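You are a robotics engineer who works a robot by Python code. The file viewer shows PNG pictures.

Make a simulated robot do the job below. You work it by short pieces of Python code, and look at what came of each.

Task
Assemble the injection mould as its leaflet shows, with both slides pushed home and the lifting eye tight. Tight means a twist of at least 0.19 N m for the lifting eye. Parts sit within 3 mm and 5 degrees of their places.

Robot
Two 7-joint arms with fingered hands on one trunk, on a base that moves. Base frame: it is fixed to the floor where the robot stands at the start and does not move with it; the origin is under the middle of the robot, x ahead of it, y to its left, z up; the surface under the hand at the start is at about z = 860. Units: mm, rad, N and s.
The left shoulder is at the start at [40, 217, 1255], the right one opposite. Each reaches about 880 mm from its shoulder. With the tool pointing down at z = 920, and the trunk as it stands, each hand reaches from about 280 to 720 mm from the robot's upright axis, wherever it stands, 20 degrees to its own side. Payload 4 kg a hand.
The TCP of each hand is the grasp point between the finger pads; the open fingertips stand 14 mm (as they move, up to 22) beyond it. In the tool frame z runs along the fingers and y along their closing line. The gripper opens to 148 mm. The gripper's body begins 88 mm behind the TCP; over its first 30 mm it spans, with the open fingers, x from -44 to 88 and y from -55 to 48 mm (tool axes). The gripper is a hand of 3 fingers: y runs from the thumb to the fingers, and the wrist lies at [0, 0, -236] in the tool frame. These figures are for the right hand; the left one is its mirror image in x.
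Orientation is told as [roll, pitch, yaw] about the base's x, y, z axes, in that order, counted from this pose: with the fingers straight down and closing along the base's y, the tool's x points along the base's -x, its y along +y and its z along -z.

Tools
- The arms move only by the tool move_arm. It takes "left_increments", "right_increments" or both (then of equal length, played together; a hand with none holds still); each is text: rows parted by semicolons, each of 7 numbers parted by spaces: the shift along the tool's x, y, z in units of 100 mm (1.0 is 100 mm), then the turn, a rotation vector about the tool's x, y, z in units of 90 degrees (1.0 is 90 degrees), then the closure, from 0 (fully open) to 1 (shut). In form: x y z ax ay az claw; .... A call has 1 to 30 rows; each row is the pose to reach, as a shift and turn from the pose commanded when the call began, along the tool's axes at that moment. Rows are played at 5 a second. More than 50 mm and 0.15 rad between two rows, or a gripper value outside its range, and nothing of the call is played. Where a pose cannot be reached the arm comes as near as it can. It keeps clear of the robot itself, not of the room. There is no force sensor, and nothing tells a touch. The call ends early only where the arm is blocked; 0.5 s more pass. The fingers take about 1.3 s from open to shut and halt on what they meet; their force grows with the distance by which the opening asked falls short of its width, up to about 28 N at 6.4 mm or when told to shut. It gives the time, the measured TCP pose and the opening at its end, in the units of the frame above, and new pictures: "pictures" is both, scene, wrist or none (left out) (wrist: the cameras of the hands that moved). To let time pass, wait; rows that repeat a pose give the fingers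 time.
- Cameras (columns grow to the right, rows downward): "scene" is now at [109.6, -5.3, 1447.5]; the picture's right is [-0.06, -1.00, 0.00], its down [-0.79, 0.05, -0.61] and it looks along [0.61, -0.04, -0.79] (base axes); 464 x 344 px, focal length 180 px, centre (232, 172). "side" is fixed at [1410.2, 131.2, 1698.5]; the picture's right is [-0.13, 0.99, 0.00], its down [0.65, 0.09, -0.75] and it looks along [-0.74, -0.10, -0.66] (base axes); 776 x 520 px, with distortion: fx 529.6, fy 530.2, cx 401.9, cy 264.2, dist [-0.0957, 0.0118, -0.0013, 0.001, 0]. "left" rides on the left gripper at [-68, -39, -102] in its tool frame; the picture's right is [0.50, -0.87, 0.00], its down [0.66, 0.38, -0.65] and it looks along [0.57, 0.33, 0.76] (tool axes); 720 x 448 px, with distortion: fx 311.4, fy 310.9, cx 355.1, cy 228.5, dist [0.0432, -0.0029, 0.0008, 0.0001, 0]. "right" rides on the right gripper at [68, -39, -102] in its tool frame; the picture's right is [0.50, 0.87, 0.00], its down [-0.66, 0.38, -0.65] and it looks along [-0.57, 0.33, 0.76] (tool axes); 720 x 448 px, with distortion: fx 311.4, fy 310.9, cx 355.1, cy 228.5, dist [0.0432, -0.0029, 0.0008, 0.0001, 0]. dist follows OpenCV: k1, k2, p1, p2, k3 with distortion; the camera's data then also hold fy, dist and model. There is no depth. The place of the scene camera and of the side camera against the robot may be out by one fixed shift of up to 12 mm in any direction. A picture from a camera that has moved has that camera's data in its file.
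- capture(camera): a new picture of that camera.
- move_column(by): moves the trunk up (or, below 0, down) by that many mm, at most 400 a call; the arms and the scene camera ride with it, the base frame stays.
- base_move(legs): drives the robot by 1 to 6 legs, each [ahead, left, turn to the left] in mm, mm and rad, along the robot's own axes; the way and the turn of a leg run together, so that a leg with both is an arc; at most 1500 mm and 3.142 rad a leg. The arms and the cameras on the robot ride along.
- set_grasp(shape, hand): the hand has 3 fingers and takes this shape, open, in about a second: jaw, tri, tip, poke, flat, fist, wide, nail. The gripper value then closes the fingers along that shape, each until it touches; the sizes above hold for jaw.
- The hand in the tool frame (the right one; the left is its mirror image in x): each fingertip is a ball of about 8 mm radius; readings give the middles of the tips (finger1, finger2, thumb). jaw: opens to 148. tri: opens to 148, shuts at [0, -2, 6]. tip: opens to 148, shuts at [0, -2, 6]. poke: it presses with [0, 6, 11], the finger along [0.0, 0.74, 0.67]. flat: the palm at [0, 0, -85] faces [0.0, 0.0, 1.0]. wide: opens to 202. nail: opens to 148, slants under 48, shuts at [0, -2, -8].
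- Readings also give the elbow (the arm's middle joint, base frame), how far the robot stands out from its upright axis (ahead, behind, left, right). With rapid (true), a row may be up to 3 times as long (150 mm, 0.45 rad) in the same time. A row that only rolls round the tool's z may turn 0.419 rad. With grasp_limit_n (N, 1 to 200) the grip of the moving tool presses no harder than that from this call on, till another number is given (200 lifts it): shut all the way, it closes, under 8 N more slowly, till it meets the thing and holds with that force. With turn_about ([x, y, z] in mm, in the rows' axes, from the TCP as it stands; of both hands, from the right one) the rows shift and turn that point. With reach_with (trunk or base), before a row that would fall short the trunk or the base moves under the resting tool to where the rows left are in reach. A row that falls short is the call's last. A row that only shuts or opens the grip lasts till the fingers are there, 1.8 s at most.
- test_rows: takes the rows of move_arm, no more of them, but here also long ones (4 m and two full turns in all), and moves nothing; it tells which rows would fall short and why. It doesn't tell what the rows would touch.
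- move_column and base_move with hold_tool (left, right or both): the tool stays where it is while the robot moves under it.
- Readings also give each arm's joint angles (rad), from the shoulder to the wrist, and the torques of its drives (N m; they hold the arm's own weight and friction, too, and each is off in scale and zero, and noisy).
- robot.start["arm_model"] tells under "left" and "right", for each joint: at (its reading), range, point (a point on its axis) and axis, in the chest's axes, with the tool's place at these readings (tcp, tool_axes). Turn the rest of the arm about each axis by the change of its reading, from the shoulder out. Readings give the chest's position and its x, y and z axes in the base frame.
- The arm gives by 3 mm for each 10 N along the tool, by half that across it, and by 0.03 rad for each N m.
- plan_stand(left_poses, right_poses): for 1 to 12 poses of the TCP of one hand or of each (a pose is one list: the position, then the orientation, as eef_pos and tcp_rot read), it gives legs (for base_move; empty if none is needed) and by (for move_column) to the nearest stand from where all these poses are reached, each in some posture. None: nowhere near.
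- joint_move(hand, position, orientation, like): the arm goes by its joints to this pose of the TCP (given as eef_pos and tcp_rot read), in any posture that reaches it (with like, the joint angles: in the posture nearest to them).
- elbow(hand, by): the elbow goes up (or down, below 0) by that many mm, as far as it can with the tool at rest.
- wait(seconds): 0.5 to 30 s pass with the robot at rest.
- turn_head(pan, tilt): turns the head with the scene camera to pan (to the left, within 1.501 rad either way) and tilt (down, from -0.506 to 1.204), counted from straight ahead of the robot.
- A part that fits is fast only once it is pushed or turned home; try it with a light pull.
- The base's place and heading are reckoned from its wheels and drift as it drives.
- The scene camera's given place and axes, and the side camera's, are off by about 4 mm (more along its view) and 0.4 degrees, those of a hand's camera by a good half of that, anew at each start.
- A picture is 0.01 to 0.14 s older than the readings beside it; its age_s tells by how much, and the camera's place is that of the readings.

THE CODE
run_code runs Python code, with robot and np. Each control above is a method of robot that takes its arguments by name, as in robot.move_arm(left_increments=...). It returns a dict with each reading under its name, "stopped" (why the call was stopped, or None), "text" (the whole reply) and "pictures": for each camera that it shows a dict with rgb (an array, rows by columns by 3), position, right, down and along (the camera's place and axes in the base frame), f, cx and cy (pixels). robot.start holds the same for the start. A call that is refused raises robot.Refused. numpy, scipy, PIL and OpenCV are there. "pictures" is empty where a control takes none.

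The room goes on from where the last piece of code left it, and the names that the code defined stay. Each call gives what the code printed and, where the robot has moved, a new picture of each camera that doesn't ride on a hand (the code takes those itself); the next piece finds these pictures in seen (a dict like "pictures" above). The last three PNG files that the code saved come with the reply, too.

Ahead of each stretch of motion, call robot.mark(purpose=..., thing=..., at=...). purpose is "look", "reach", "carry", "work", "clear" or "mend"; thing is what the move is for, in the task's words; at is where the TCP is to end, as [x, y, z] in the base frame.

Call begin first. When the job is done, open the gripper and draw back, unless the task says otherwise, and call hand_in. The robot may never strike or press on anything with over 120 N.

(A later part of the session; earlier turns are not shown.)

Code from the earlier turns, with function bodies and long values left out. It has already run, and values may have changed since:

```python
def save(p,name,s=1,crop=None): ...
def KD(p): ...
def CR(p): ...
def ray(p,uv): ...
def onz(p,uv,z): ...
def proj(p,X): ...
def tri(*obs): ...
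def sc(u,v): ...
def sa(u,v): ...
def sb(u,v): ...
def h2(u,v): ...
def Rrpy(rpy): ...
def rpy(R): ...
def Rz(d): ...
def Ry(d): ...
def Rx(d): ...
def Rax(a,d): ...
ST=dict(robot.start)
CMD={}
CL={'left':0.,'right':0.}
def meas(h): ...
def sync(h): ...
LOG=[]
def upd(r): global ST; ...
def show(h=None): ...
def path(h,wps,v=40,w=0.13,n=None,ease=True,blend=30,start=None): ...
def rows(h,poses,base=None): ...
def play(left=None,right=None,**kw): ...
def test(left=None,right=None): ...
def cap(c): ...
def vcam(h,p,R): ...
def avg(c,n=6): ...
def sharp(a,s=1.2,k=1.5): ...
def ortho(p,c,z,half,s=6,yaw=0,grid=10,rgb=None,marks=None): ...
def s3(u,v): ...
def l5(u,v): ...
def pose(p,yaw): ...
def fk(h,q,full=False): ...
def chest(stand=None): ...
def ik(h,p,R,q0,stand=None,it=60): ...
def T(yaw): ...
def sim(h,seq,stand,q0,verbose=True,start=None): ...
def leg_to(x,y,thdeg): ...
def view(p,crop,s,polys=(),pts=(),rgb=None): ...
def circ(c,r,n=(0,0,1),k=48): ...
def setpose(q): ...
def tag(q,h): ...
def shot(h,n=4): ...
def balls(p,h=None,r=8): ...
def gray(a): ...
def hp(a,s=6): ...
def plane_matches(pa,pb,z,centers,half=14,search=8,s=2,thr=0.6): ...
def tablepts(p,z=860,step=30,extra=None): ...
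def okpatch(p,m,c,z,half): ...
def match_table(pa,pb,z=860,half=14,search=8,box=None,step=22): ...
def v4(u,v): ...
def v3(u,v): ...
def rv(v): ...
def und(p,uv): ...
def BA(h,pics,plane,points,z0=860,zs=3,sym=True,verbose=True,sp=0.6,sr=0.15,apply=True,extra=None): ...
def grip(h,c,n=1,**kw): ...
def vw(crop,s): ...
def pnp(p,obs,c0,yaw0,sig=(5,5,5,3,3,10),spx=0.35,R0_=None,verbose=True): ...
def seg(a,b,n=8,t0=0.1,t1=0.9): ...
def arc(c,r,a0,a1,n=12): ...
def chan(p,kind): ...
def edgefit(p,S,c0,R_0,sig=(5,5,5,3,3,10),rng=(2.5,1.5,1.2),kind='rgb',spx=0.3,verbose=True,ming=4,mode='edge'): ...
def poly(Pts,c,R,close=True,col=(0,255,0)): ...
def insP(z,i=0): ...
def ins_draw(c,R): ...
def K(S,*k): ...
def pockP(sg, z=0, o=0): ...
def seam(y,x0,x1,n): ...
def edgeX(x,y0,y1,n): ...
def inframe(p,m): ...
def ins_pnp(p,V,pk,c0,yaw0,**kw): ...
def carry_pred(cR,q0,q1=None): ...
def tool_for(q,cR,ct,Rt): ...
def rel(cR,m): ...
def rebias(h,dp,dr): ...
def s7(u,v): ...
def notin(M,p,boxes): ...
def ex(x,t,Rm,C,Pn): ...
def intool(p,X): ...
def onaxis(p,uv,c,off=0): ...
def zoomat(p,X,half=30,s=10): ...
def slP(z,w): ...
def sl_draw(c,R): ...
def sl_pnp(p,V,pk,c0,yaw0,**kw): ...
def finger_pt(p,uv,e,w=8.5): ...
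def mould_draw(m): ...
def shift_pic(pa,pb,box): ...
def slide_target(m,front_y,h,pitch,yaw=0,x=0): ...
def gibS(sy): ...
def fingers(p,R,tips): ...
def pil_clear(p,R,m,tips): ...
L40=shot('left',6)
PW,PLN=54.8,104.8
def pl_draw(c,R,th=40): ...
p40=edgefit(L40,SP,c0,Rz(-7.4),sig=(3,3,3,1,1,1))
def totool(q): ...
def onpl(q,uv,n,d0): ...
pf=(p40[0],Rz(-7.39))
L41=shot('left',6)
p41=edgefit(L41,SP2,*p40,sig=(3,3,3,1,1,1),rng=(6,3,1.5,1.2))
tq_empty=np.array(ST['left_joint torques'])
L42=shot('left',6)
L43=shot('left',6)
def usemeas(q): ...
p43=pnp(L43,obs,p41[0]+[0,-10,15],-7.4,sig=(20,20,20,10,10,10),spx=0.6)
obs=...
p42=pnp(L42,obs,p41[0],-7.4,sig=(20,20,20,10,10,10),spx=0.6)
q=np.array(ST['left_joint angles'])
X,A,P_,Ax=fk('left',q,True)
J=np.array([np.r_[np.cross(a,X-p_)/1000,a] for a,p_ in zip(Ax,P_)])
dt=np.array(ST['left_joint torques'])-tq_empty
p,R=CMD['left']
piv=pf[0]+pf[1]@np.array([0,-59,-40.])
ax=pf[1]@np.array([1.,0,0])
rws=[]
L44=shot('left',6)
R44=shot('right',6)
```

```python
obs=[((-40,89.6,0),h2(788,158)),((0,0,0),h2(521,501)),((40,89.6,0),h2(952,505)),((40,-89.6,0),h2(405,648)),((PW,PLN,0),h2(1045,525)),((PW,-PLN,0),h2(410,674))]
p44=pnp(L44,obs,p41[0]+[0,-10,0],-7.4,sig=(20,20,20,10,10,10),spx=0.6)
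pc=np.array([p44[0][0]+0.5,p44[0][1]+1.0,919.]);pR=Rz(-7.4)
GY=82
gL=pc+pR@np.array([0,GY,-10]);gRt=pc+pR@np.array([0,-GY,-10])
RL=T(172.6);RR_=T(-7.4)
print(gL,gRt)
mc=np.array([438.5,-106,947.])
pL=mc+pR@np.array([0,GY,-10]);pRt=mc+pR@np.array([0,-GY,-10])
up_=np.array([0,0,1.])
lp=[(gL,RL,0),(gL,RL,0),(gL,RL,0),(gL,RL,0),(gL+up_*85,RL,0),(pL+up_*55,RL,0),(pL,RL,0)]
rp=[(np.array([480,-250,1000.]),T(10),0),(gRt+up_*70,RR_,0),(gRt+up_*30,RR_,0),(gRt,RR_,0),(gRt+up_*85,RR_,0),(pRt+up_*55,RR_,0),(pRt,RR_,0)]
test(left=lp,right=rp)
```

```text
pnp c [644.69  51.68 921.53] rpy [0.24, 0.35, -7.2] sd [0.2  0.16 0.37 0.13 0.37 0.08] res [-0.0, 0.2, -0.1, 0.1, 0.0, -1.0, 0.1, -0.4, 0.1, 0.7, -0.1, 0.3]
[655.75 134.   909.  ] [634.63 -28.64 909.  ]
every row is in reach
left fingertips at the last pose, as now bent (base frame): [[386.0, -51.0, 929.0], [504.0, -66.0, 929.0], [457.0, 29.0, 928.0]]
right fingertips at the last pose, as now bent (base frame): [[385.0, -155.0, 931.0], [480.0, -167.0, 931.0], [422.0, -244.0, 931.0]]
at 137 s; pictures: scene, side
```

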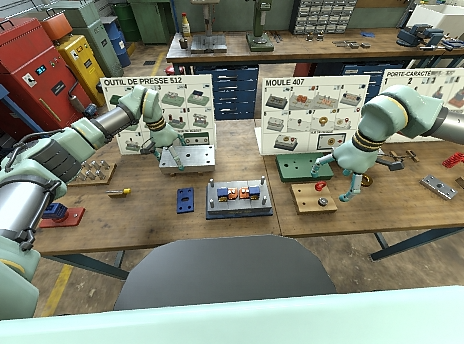

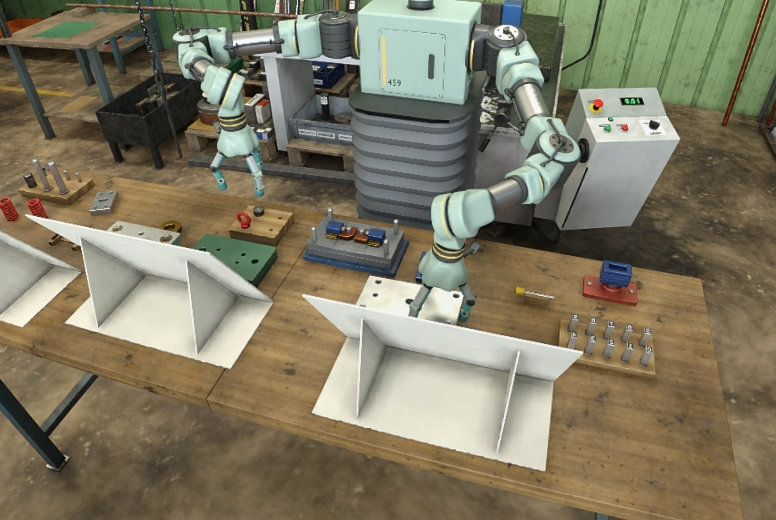

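```python
p,R=CMD['left']
r=play(left=[(p+[0,0,-3.5],R,1.0),(p+[0,0,-3.5],R,0.0)])
print(ST['left_joint torques'],ST['left_fingertips'])
robot.mark(purpose='mend',thing='top plate',at=gRt.round().tolist())
lp=path('left',[(gL,RL,0.0)],v=8,w=0.03,n=7)
rp=path('right',[(np.array([520,-200,1005.]),T(6),0.1),(gRt+up_*55,RR_,0.0)],v=42,blend=60)
print(len(rp))
r=play(left=lp,right=rp)
show();print(ST['left_joint torques'],ST['right_joint torques'])
L45=shot('left',6);R45=shot('right',6)
save(view(L45,(0,0,720,448),2,pl_draw(pc,pR)),'a.png');save(view(R45,(0,0,720,448),2,pl_draw(pc,pR)),'b.png')
```

```text
[19.68, 2.34, 5.86, 2.46, 0.09, 0.0, -0.02] [[-70.7, 41.5, 5.9], [70.7, 41.0, 5.6], [0.4, -82.0, 6.3]]
13
left pos [657.4 130.7 907.1] rpy [0.0, -0.23, 172.52] w 147.6 cmd-meas [-1.65  3.3   1.9 ] q [1.26, 0.5, -1.33, 1.19, -2.46, 1.88, 1.64] elb [436.0, 313.6, 1161.6]
right pos [636.4 -28.3 963.9] rpy [-0.11, -0.06, -7.39] w 147.3 cmd-meas [-1.77 -0.34  0.1 ] q [1.45, -0.15, -1.52, 0.71, -2.29, 1.85, 1.83] elb [403.7, -190.6, 1220.1]
t 143.3 stopped None base [29.2, -3.9, -0.136] chest [35.1, -3.8, 1258.7]
[19.27, 1.72, 5.82, 2.4, -0.07, -0.05, 0.0] [16.41, -0.02, 3.75, 1.79, 0.05, -0.03, 0.09]
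shot left cmd [655.75 134.   909.  ] meas-cmd [ 1.65 -3.3  -1.9 ] pic-cmd [ 1.39 -3.08 -2.6 ] rot [0.03, 0.23, -0.08] [0.1, 0.2, -0.03] w 147.6
shot right cmd [634.63 -28.64 964.  ] meas-cmd [ 1.77  0.34 -0.1 ] pic-cmd [ 1.46 -3.37 -0.75] rot [-0.12, -0.04, 0.01] [-0.13, -0.02, -0.0] w 147.3
at 143 s; pictures: scene, side, a.png, b.png
```

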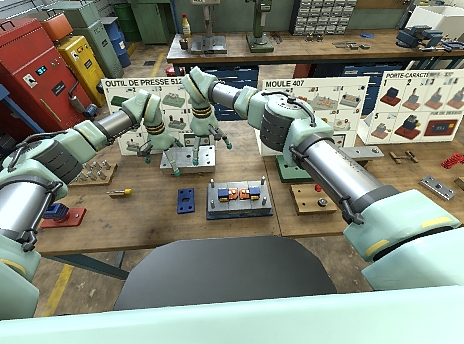

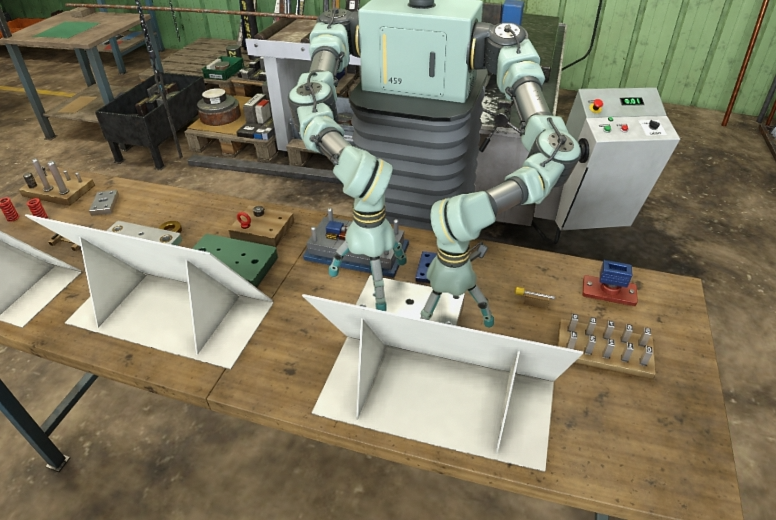

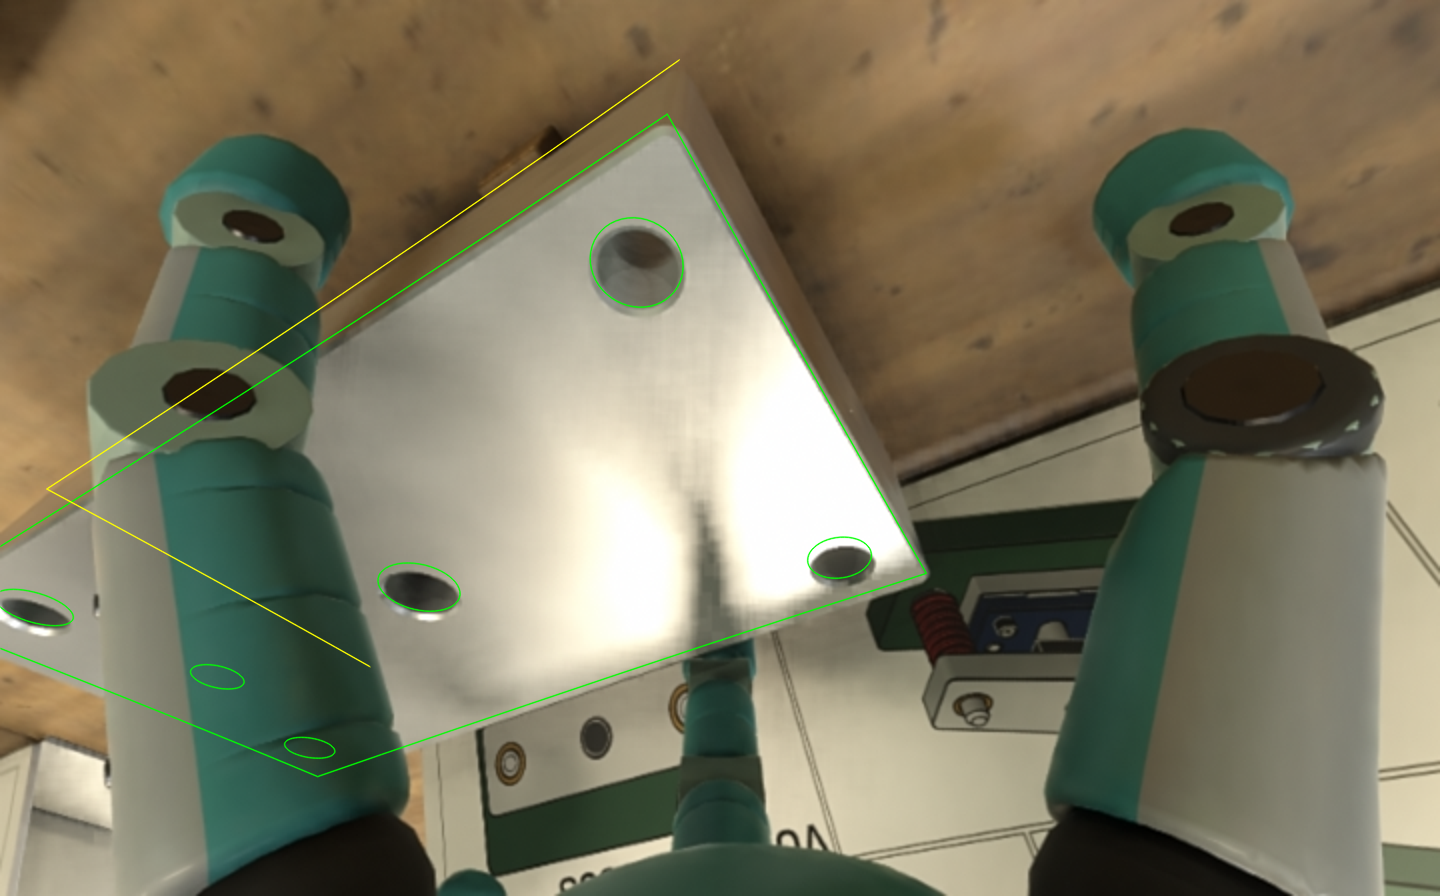

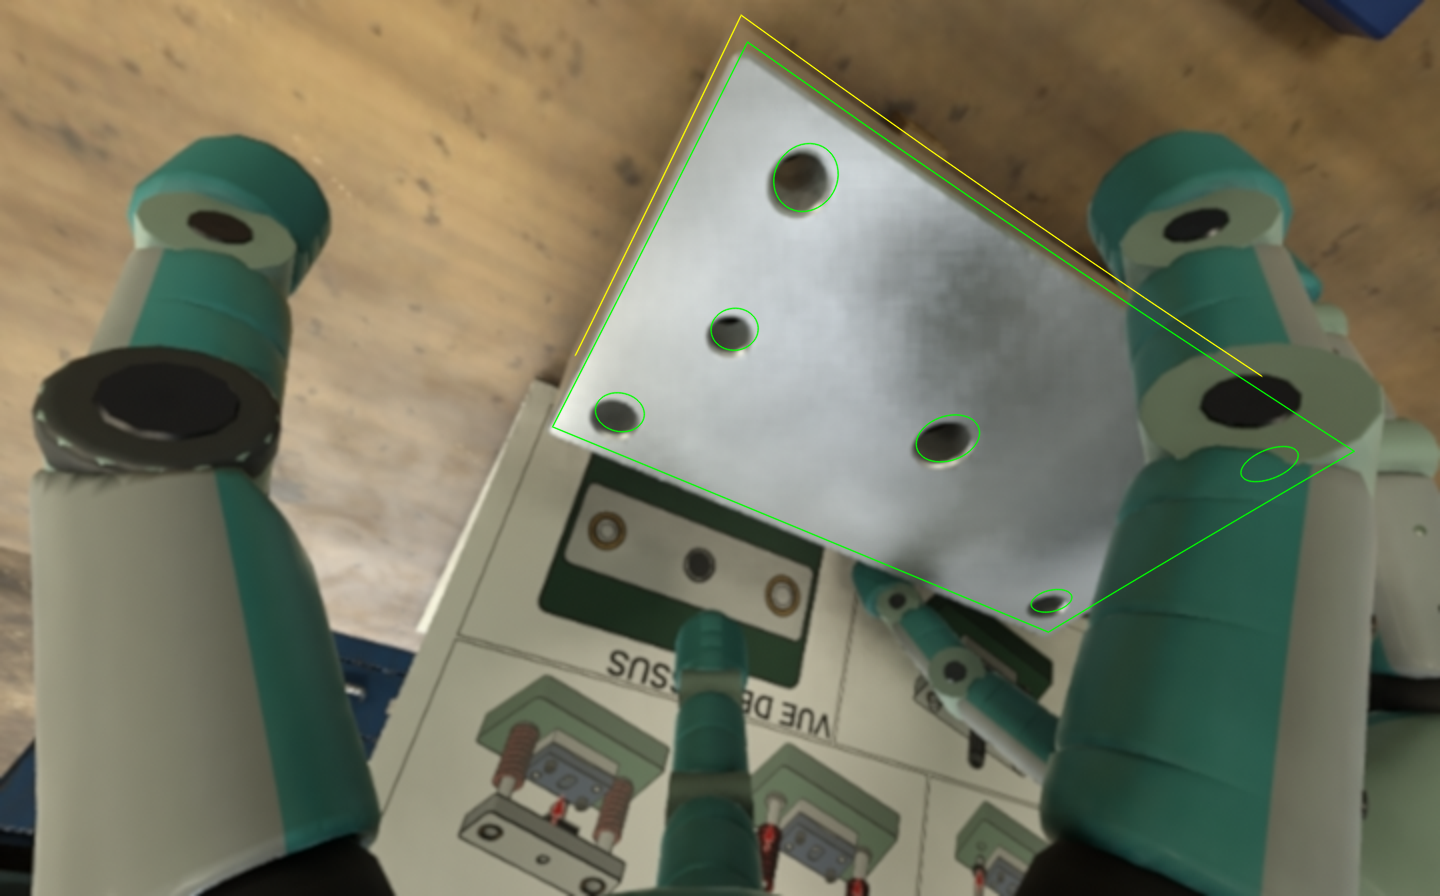

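```python
obs=[((-40,89.6,0),h2(638,271)),((0,0,0),h2(420,595)),((40,89.6,0),h2(842,565)),((-40,-80.3,0),h2(36,617)),((PW,PLN,0),h2(929,580))]
pL45=pnp(L45,obs,pc,-7.4,sig=(5,5,5,1,1,2),spx=0.6)
SPL=seg((PW,-30,0),(PW,10,0),5)+seg((PW,60,0),(PW,100,0),6)+arc((0,0,0),9.1,0,340,14)+arc((40,89.6,0),7.1,90,300,8)+arc((-40,89.6,0),7.1,0,340,14)+arc((-40,-80.3,0),7.1,100,300,6)
pL45=edgefit(L45,SPL,*pL45,sig=(3,3,3,1,1,1),rng=(2,1.5,1.2))
obs=[((-40,-80.3,0),h2(801,184)),((0,0,0),h2(943,444)),((0,-74.6,0),h2(731,335)),((40,-89.6,0),h2(615,418)),((40,89.6,0),h2(1047,606)),((PW,-PLN,0),h2(548,431))]
pR45=pnp(R45,obs,pc,-7.4,sig=(5,5,5,1,1,2),spx=0.6)
SPR=seg((PW,-100,0),(PW,0,0),10)+arc((0,0,0),9.1,60,300,12)+arc((40,-89.6,0),7.1,60,300,8)+arc((-40,-80.3,0),7.1,0,340,14)+arc((0,-74.6,0),6.2,60,300,8)+arc((40,89.6,0),7.1,150,330,5)
pR45=edgefit(R45,SPR,*pR45,sig=(3,3,3,1,1,1),rng=(2,1.5,1.2))
for h,pp in(('left',pL45),('right',pR45)): print(h,'TCP in plate frame',pp[1].T@(CMD[h][0]-pp[0]))
save(view(L45,(0,20,500,400),2.8,pl_draw(*pL45)),'a.png');save(view(R45,(250,0,600,340),3.5,pl_draw(*pR45)),'b.png')
```

```text
pnp c [646.34  52.48 920.51] rpy [-0.27, -0.55, -7.17] sd [0.17 0.2  0.18 0.26 0.36 0.09] res [-0.1, 0.1, 0.2, 0.3, -0.1, -0.1, -0.1, -0.2, 0.2, -0.1]
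fit c [645.79, 52.81, 921.18] rpy [0.21, 0.45, -7.28] sd [0.08, 0.09, 0.08, 0.07, 0.08, 0.05] n 49 / 53 rms 0.37
pnp c [646.78  52.09 920.08] rpy [0.02, -0.41, -7.62] sd [0.31 0.21 0.54 0.21 0.52 0.13] res [0.2, 0.2, 0.1, 0.1, -0.4, -0.2, 0.2, -0.3, 0.1, -0.1, -0.1, 0.2]
fit c [646.9, 51.75, 920.91] rpy [0.08, 0.12, -7.46] sd [0.1, 0.08, 0.17, 0.07, 0.15, 0.05] n 51 / 57 rms 0.35
left TCP in plate frame [ -0.31  81.75 -12.47]
right TCP in plate frame [ -1.83 -81.25  43.2 ]
at 143 s; pictures: a.png, b.png
```

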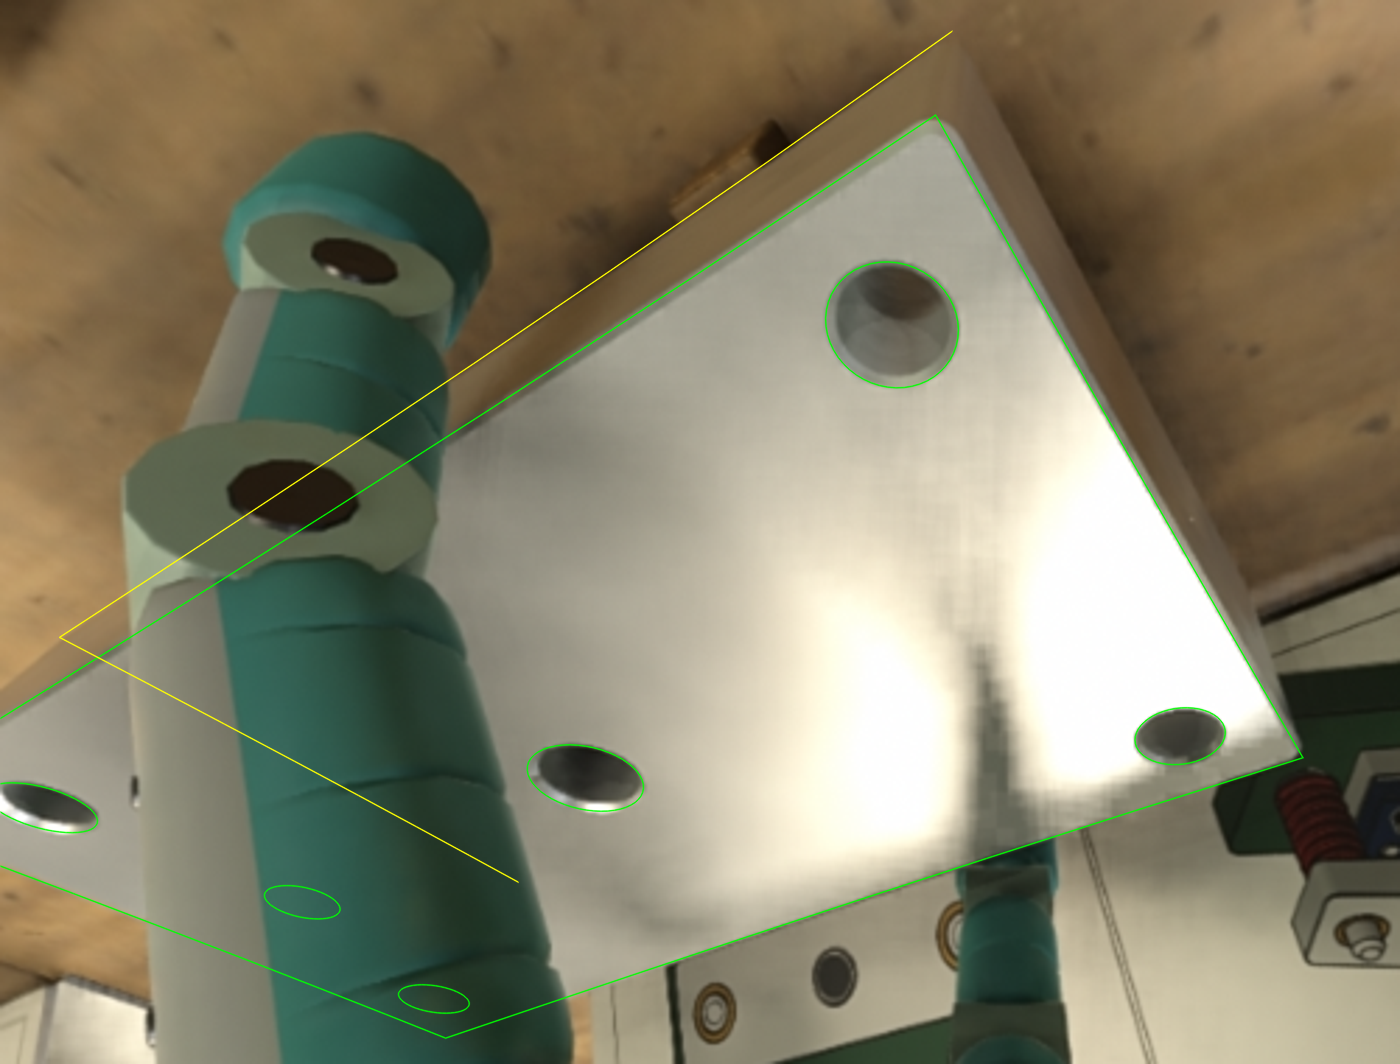

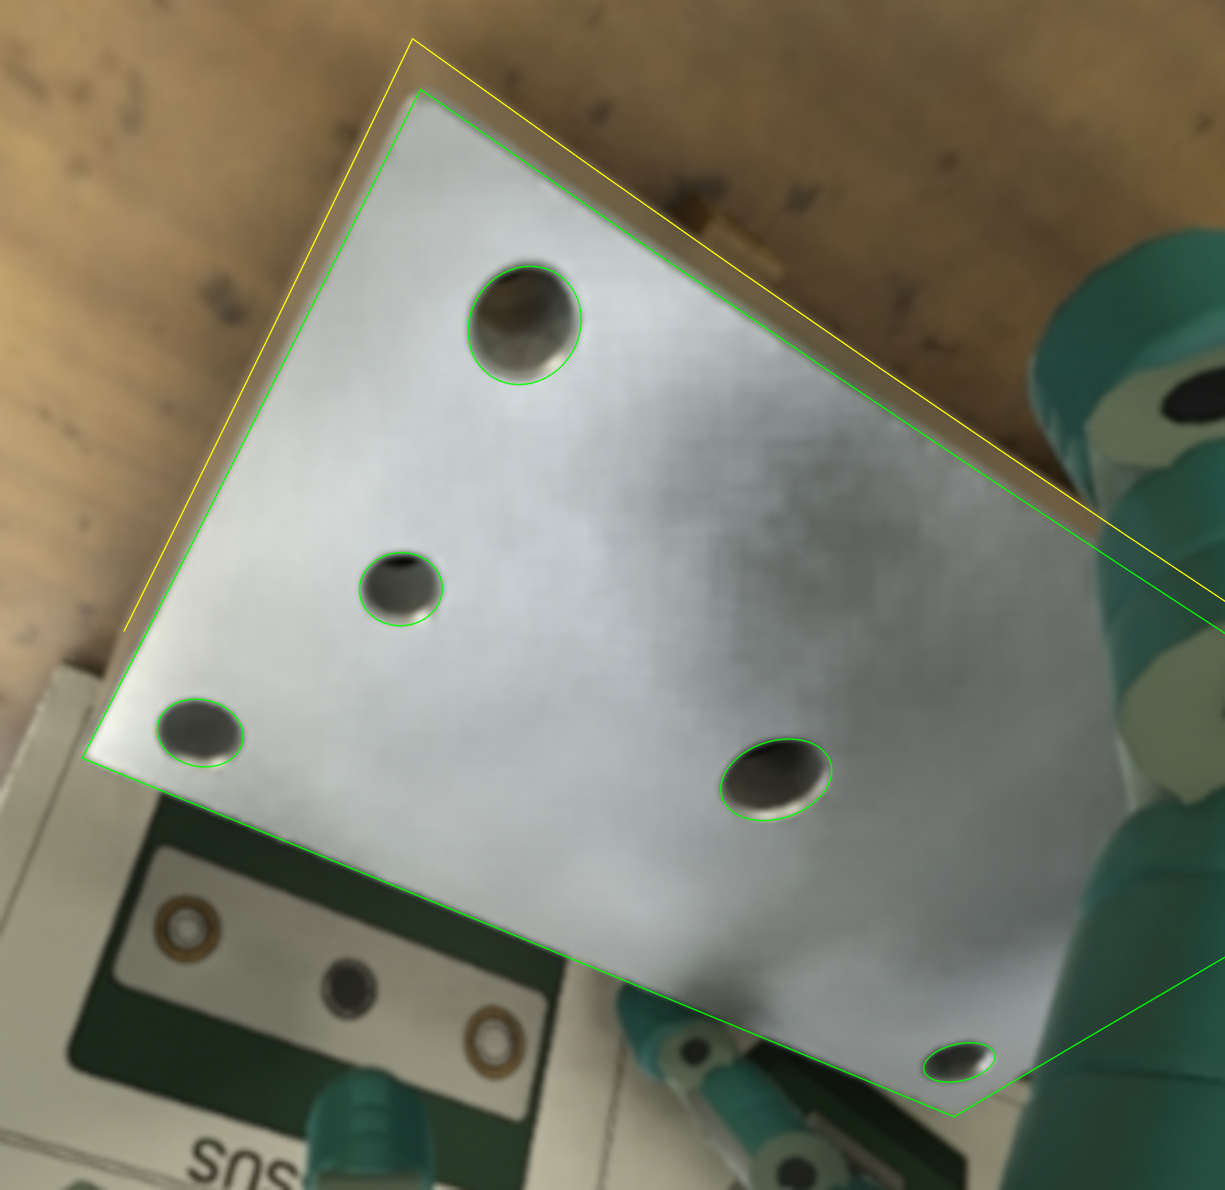

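```python
gRt=pR45[0]+Rz(-7.46)@np.array([0,-82,-11.5])
robot.mark(purpose='reach',thing='top plate',at=gRt.round().tolist())
rp=path('right',[(gRt+up_*32,RR_,0.0),(gRt,RR_,0.0)],v=16,n=6,blend=8)
r=play(right=rp)
show();print(ST['left_joint torques'],ST['right_joint torques'])
tqL0=np.array(ST['left_joint torques']);tqR0=np.array(ST['right_joint torques'])
L46=shot('left',6);R46=shot('right',6)
pL46=edgefit(L46,SPL,*pL45,sig=(3,3,3,1,1,1),rng=(4,2,1.2))
SPR=seg((PW,-100,0),(PW,-60,0),6)+seg((PW,-15,0),(PW,20,0),5)+arc((0,0,0),9.1,60,300,12)+arc((40,-89.6,0),7.1,60,300,8)+arc((-40,-80.3,0),7.1,0,340,14)+arc((0,-74.6,0),6.2,60,300,8)
pR46=edgefit(R46,SPR,*pR45,sig=(3,3,3,1,1,1),rng=(4,2,1.2))
for h,pp in(('left',pL46),('right',pR46)): print(h,'TCP in plate frame',pp[1].T@(CMD[h][0]-pp[0]))
save(view(R46,(0,0,720,448),2,pl_draw(*pR46)),'b.png')
```

```text
left pos [657.4 130.8 907. ] rpy [0.0, -0.23, 172.52] w 147.6 cmd-meas [-1.65  3.2   2.  ] q [1.26, 0.5, -1.33, 1.19, -2.46, 1.88, 1.64] elb [436.0, 313.6, 1161.6]
right pos [637.9 -30.8 909.7] rpy [-0.11, -0.06, -7.51] w 147.3 cmd-meas [-1.64  1.25 -0.29] q [1.36, -0.19, -1.52, 0.59, -2.3, 1.74, 1.82] elb [394.0, -175.3, 1187.2]
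t 145.5 stopped None base [29.2, -3.9, -0.136] chest [35.1, -3.6, 1258.7]
[19.63, 1.76, 5.83, 2.46, -0.03, -0.01, -0.05] [15.84, -0.89, 3.42, 1.92, -0.08, -0.07, 0.0]
shot left cmd [655.75 134.   909.  ] meas-cmd [ 1.65 -3.2  -2.  ] pic-cmd [ 1.4  -2.98 -2.59] rot [0.03, 0.23, -0.08] [0.1, 0.19, -0.02] w 147.6
shot right cmd [636.26 -29.55 909.41] meas-cmd [ 1.64 -1.25  0.29] pic-cmd [ 1.24 -2.62 -0.83] rot [-0.12, -0.04, -0.11] [-0.23, 0.07, -0.14] w 147.3
fit c [646.12, 52.38, 920.97] rpy [0.12, 0.29, -7.23] sd [0.07, 0.09, 0.08, 0.07, 0.08, 0.04] n 46 / 53 rms 0.39
fit c [648.06, 51.81, 919.53] rpy [-0.5, -0.5, -7.95] sd [0.1, 0.13, 0.16, 0.08, 0.14, 0.06] n 37 / 53 rms 0.46
left TCP in plate frame [ -0.65  82.16 -12.15]
right TCP in plate frame [ -0.52 -82.12 -10.83]
at 146 s; pictures: scene, side, b.png
```

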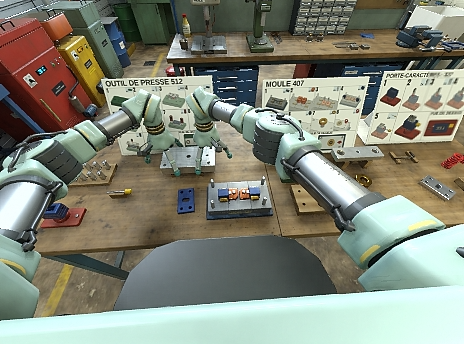

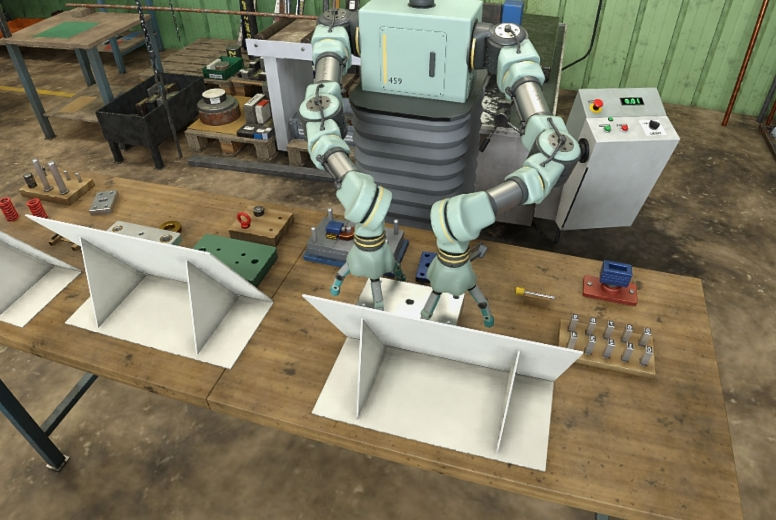

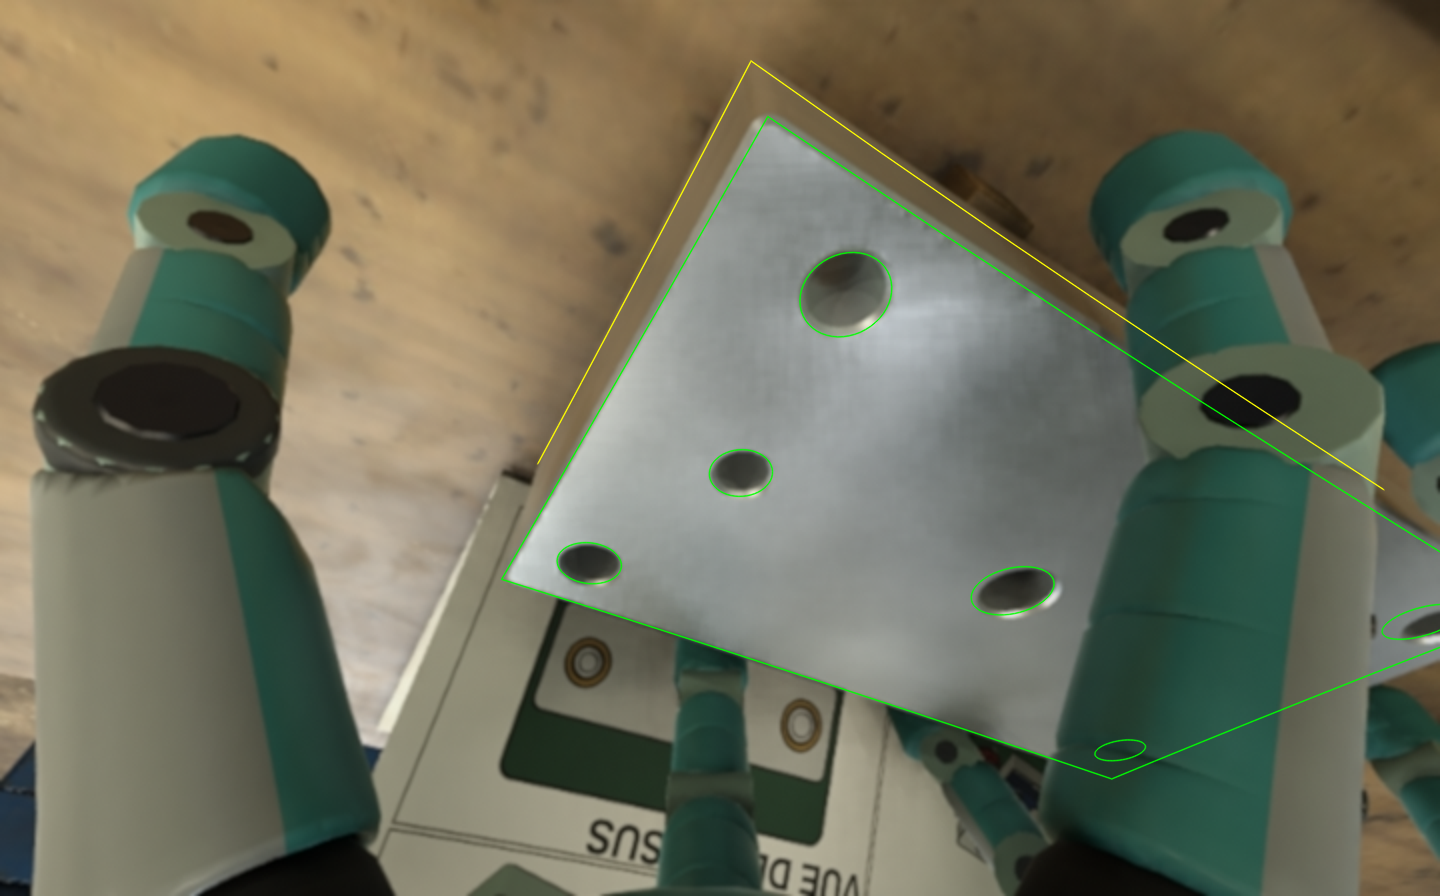

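```python
r=play(left=[(*CMD['left'],1.0)]*2,right=[(*CMD['right'],1.0)]*2,grasp_limit_n=200)
show();print(ST['left_joint torques'],ST['right_joint torques']);print(ST['left_fingertips'],ST['right_fingertips'])
L47=shot('left',6);R47=shot('right',6)
save(view(L47,(0,0,720,448),2,pl_draw(*pL46)),'a.png');save(view(R47,(0,0,720,448),2,pl_draw(*pR45)),'b.png')
```

```text
left pos [655.2 124.3 907.7] rpy [0.4, -0.17, 172.29] w 89.9 cmd-meas [0.55 9.7  1.3 ] q [1.26, 0.49, -1.32, 1.19, -2.46, 1.88, 1.64] elb [437.7, 307.6, 1162.7]
right pos [637.3 -24.  909.9] rpy [0.34, 0.06, -7.28] w 90.6 cmd-meas [-1.04 -5.55 -0.49] q [1.36, -0.2, -1.52, 0.6, -2.3, 1.74, 1.82] elb [395.3, -170.9, 1189.5]
t 148.8 stopped None base [29.2, -3.9, -0.138] chest [37.3, -1.8, 1257.8]
[19.94, 9.65, 4.24, -0.77, -2.27, 0.2, -0.09] [16.1, 7.87, 1.79, -0.92, -1.8, 1.1, 0.04]
[[-57.5, 25.6, 6.3], [61.9, 27.0, 7.5], [-0.2, -36.0, 5.1]] [[58.9, 27.2, 6.5], [-60.3, 27.5, 6.3], [0.0, -37.1, 5.8]]
shot left cmd [655.75 134.   909.  ] meas-cmd [-0.55 -9.7  -1.3 ] pic-cmd [ 1.22 -8.87 -2.12] rot [-0.37, 0.22, -0.31] [-0.31, 0.34, -0.27] w 89.9
shot right cmd [636.26 -29.55 909.41] meas-cmd [1.04 5.55 0.49] pic-cmd [ 0.79  2.28 -0.81] rot [0.35, 0.01, 0.12] [0.3, -0.04, 0.14] w 90.6
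at 149 s; pictures: scene, side, a.png, b.png
```

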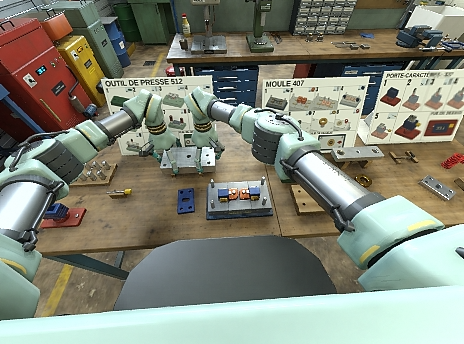

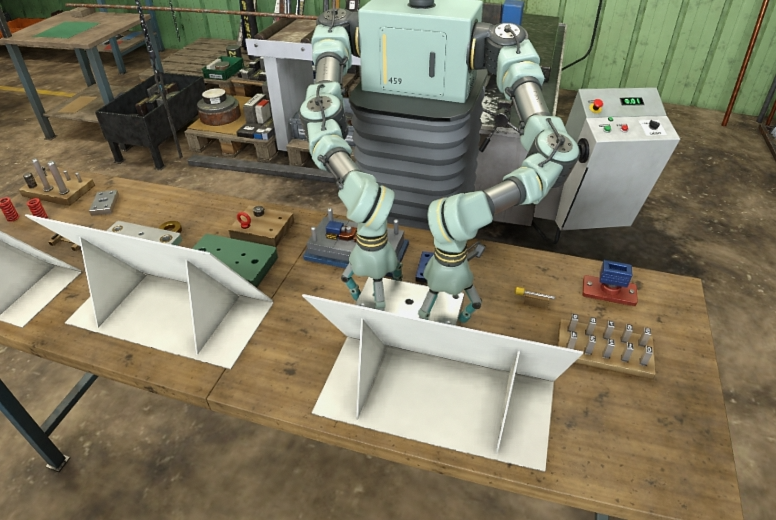

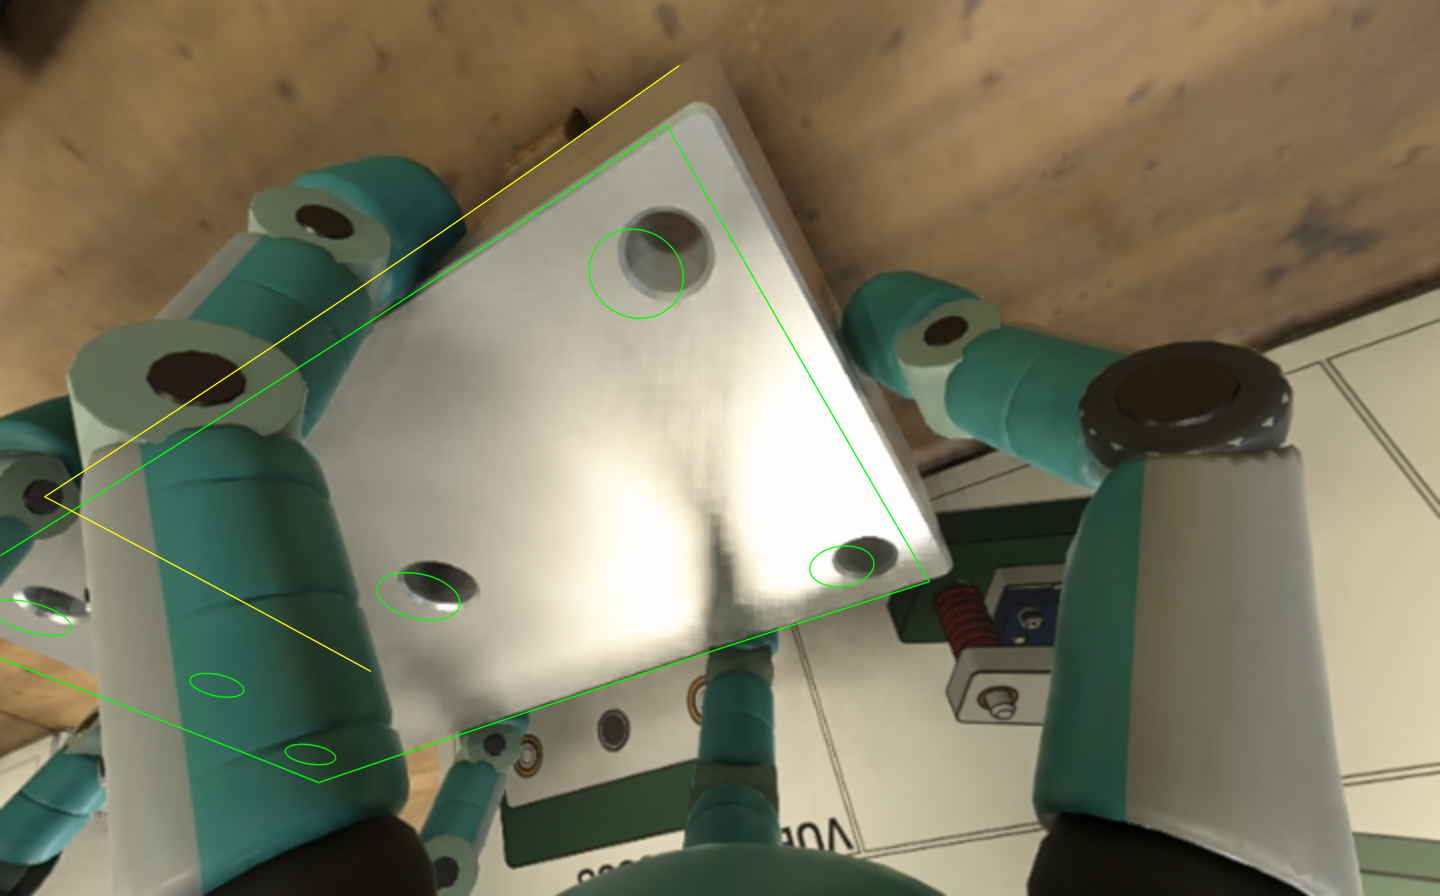

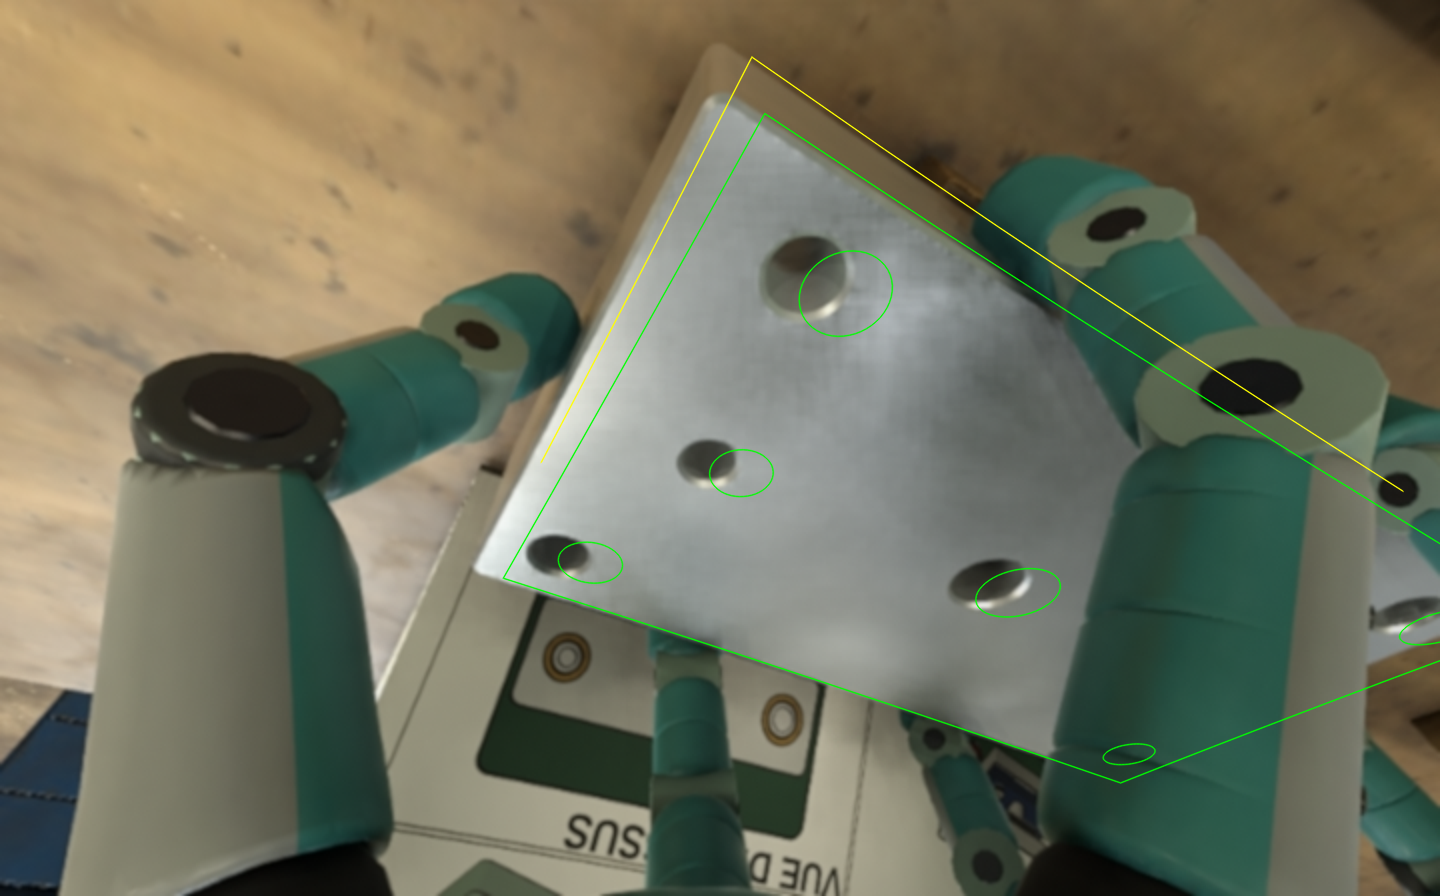

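```python
def plfit(q,c0,R0_,picks=None):
    h=q['hand']
    if picks: c0,R0_=pnp(q,[(a,h2(*b)) for a,b in picks],c0,0,sig=(10,10,10,3,3,3),spx=0.6,R0_=R0_,verbose=False)
    return edgefit(q,SPL2 if h=='left' else SPR2,c0,R0_,sig=(3,3,3,1,1,1),rng=(2,1.5,1.2) if picks else (3,2,1.2))
SPL2=seg((PW,-20,0),(PW,20,0),6)+seg((PW,70,0),(PW,100,0),5)+arc((0,0,0),9.1,0,340,14)+arc((40,89.6,0),7.1,90,300,8)+arc((-40,89.6,0),7.1,0,340,14)+arc((-40,-80.3,0),7.1,100,300,6)+seg((-PW+.3,65,-40),(-PW+.3,98,-40),4)
SPR2=seg((PW,-100,0),(PW,-68,0),6)+seg((PW,-25,0),(PW,15,0),6)+arc((0,0,0),9.1,60,300,12)+arc((40,-89.6,0),7.1,60,300,8)+arc((-40,-80.3,0),7.1,0,340,14)+arc((0,-74.6,0),6.2,60,300,8)+seg((-PW+.3,-62,-40),(-PW+.3,-98,-40),4)
pL47=plfit(L47,*pL46,[((-40,89.6,0),(666,253)),((0,0,0),(438,586)),((40,89.6,0),(865,557)),((-40,-80.3,0),(50,607)),((PW,PLN,0),(953,572))])
pR47=plfit(R47,*pR45,[((-40,-80.3,0),(806,279)),((0,0,0),(990,584)),((0,-74.6,0),(709,463)),((40,-89.6,0),(558,556)),((PW,-PLN,0),(473,571)),((-40,89.6,0),(1410,614))])
def both(rowsP,ref):
    """rowsP: list of (shift,rotation about ref) -> rows for both hands"""
    out={}
    for h in('left','right'):
        p,R=CMD[h];out[h]=[(ref+np.array(d)+D@(p-ref),D@R,CL[h]) for d,D in rowsP]
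    return out
I3=np.eye(3)
robot.mark(purpose='carry',thing='top plate',at=[449,-25,937])
r=play(**both([([-0.3,-0.2,3],I3),([-1,-0.7,9],I3),([-2,-1.5,17],I3),([-3,-2.2,25],I3)],pc))
show();print(ST['left_joint torques'],ST['right_joint torques']);print(ST['left_fingertips'],ST['right_fingertips'])
L48=shot('left',6);R48=shot('right',6)
a=carry_pred(pL47,L47,L48);b=carry_pred(pR47,R47,R48);print(a[0],b[0])
pL48=plfit(L48,*a);pR48=plfit(R48,*b)
save(view(L48,(0,0,720,448),2,pl_draw(*a)),'a.png');save(view(R48,(0,0,720,448),2,pl_draw(*b)),'b.png')
```

```text
fit c [646.93, 58.05, 920.07] rpy [0.71, 0.5, -7.02] sd [0.06, 0.05, 0.05, 0.04, 0.05, 0.04] n 54 / 57 rms 0.38
fit c [647.27, 44.65, 920.32] rpy [-0.68, 0.49, -7.84] sd [0.08, 0.06, 0.07, 0.06, 0.06, 0.06] n 53 / 58 rms 0.42
left pos [651.1 123.1 928.7] rpy [0.11, -0.57, 172.23] w 89.6 cmd-meas [1.65 8.7  5.3 ] q [1.3, 0.51, -1.34, 1.25, -2.45, 1.93, 1.66] elb [441.5, 312.4, 1172.9]
right pos [632.8 -26.8 930.8] rpy [0.0, 0.29, -7.16] w 89.8 cmd-meas [ 0.46 -4.95  3.61] q [1.4, -0.15, -1.53, 0.71, -2.29, 1.79, 1.86] elb [398.0, -189.4, 1199.5]
t 150.2 stopped None base [29.1, -3.8, -0.136] chest [39.0, -3.8, 1258.6]
[25.1, 10.7, 6.29, -1.24, -2.64, 0.34, -0.11] [20.15, 9.71, 2.66, -1.91, -2.36, 1.03, -0.06]
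[[-58.0, 26.9, 6.4], [61.9, 27.0, 7.5], [-0.2, -36.0, 5.1]] [[58.6, 27.3, 7.1], [-60.3, 27.5, 6.3], [0.0, -35.0, 6.7]]
shot left cmd [652.75 131.8  934.  ] meas-cmd [-1.65 -8.7  -5.3 ] pic-cmd [ 0.22 -7.77 -5.68] rot [-0.04, 0.58, -0.37] [-0.04, 0.66, -0.43] w 89.6
shot right cmd [633.26 -31.75 934.41] meas-cmd [-0.46  4.95 -3.61] pic-cmd [-1.04  4.35 -4.45] rot [0.04, 0.28, 0.24] [0.02, 0.28, 0.27] w 89.8
[643.93  55.85 945.07] [644.27  42.45 945.32]
fit c [643.96, 55.4, 944.86] rpy [0.33, 0.52, -6.96] sd [0.06, 0.06, 0.06, 0.05, 0.06, 0.04] n 52 / 57 rms 0.37
fit c [644.23, 43.04, 945.05] rpy [-0.35, 0.5, -7.89] sd [0.08, 0.06, 0.07, 0.06, 0.06, 0.05] n 51 / 58 rms 0.38
at 150 s; pictures: scene, side, a.png, b.png
```

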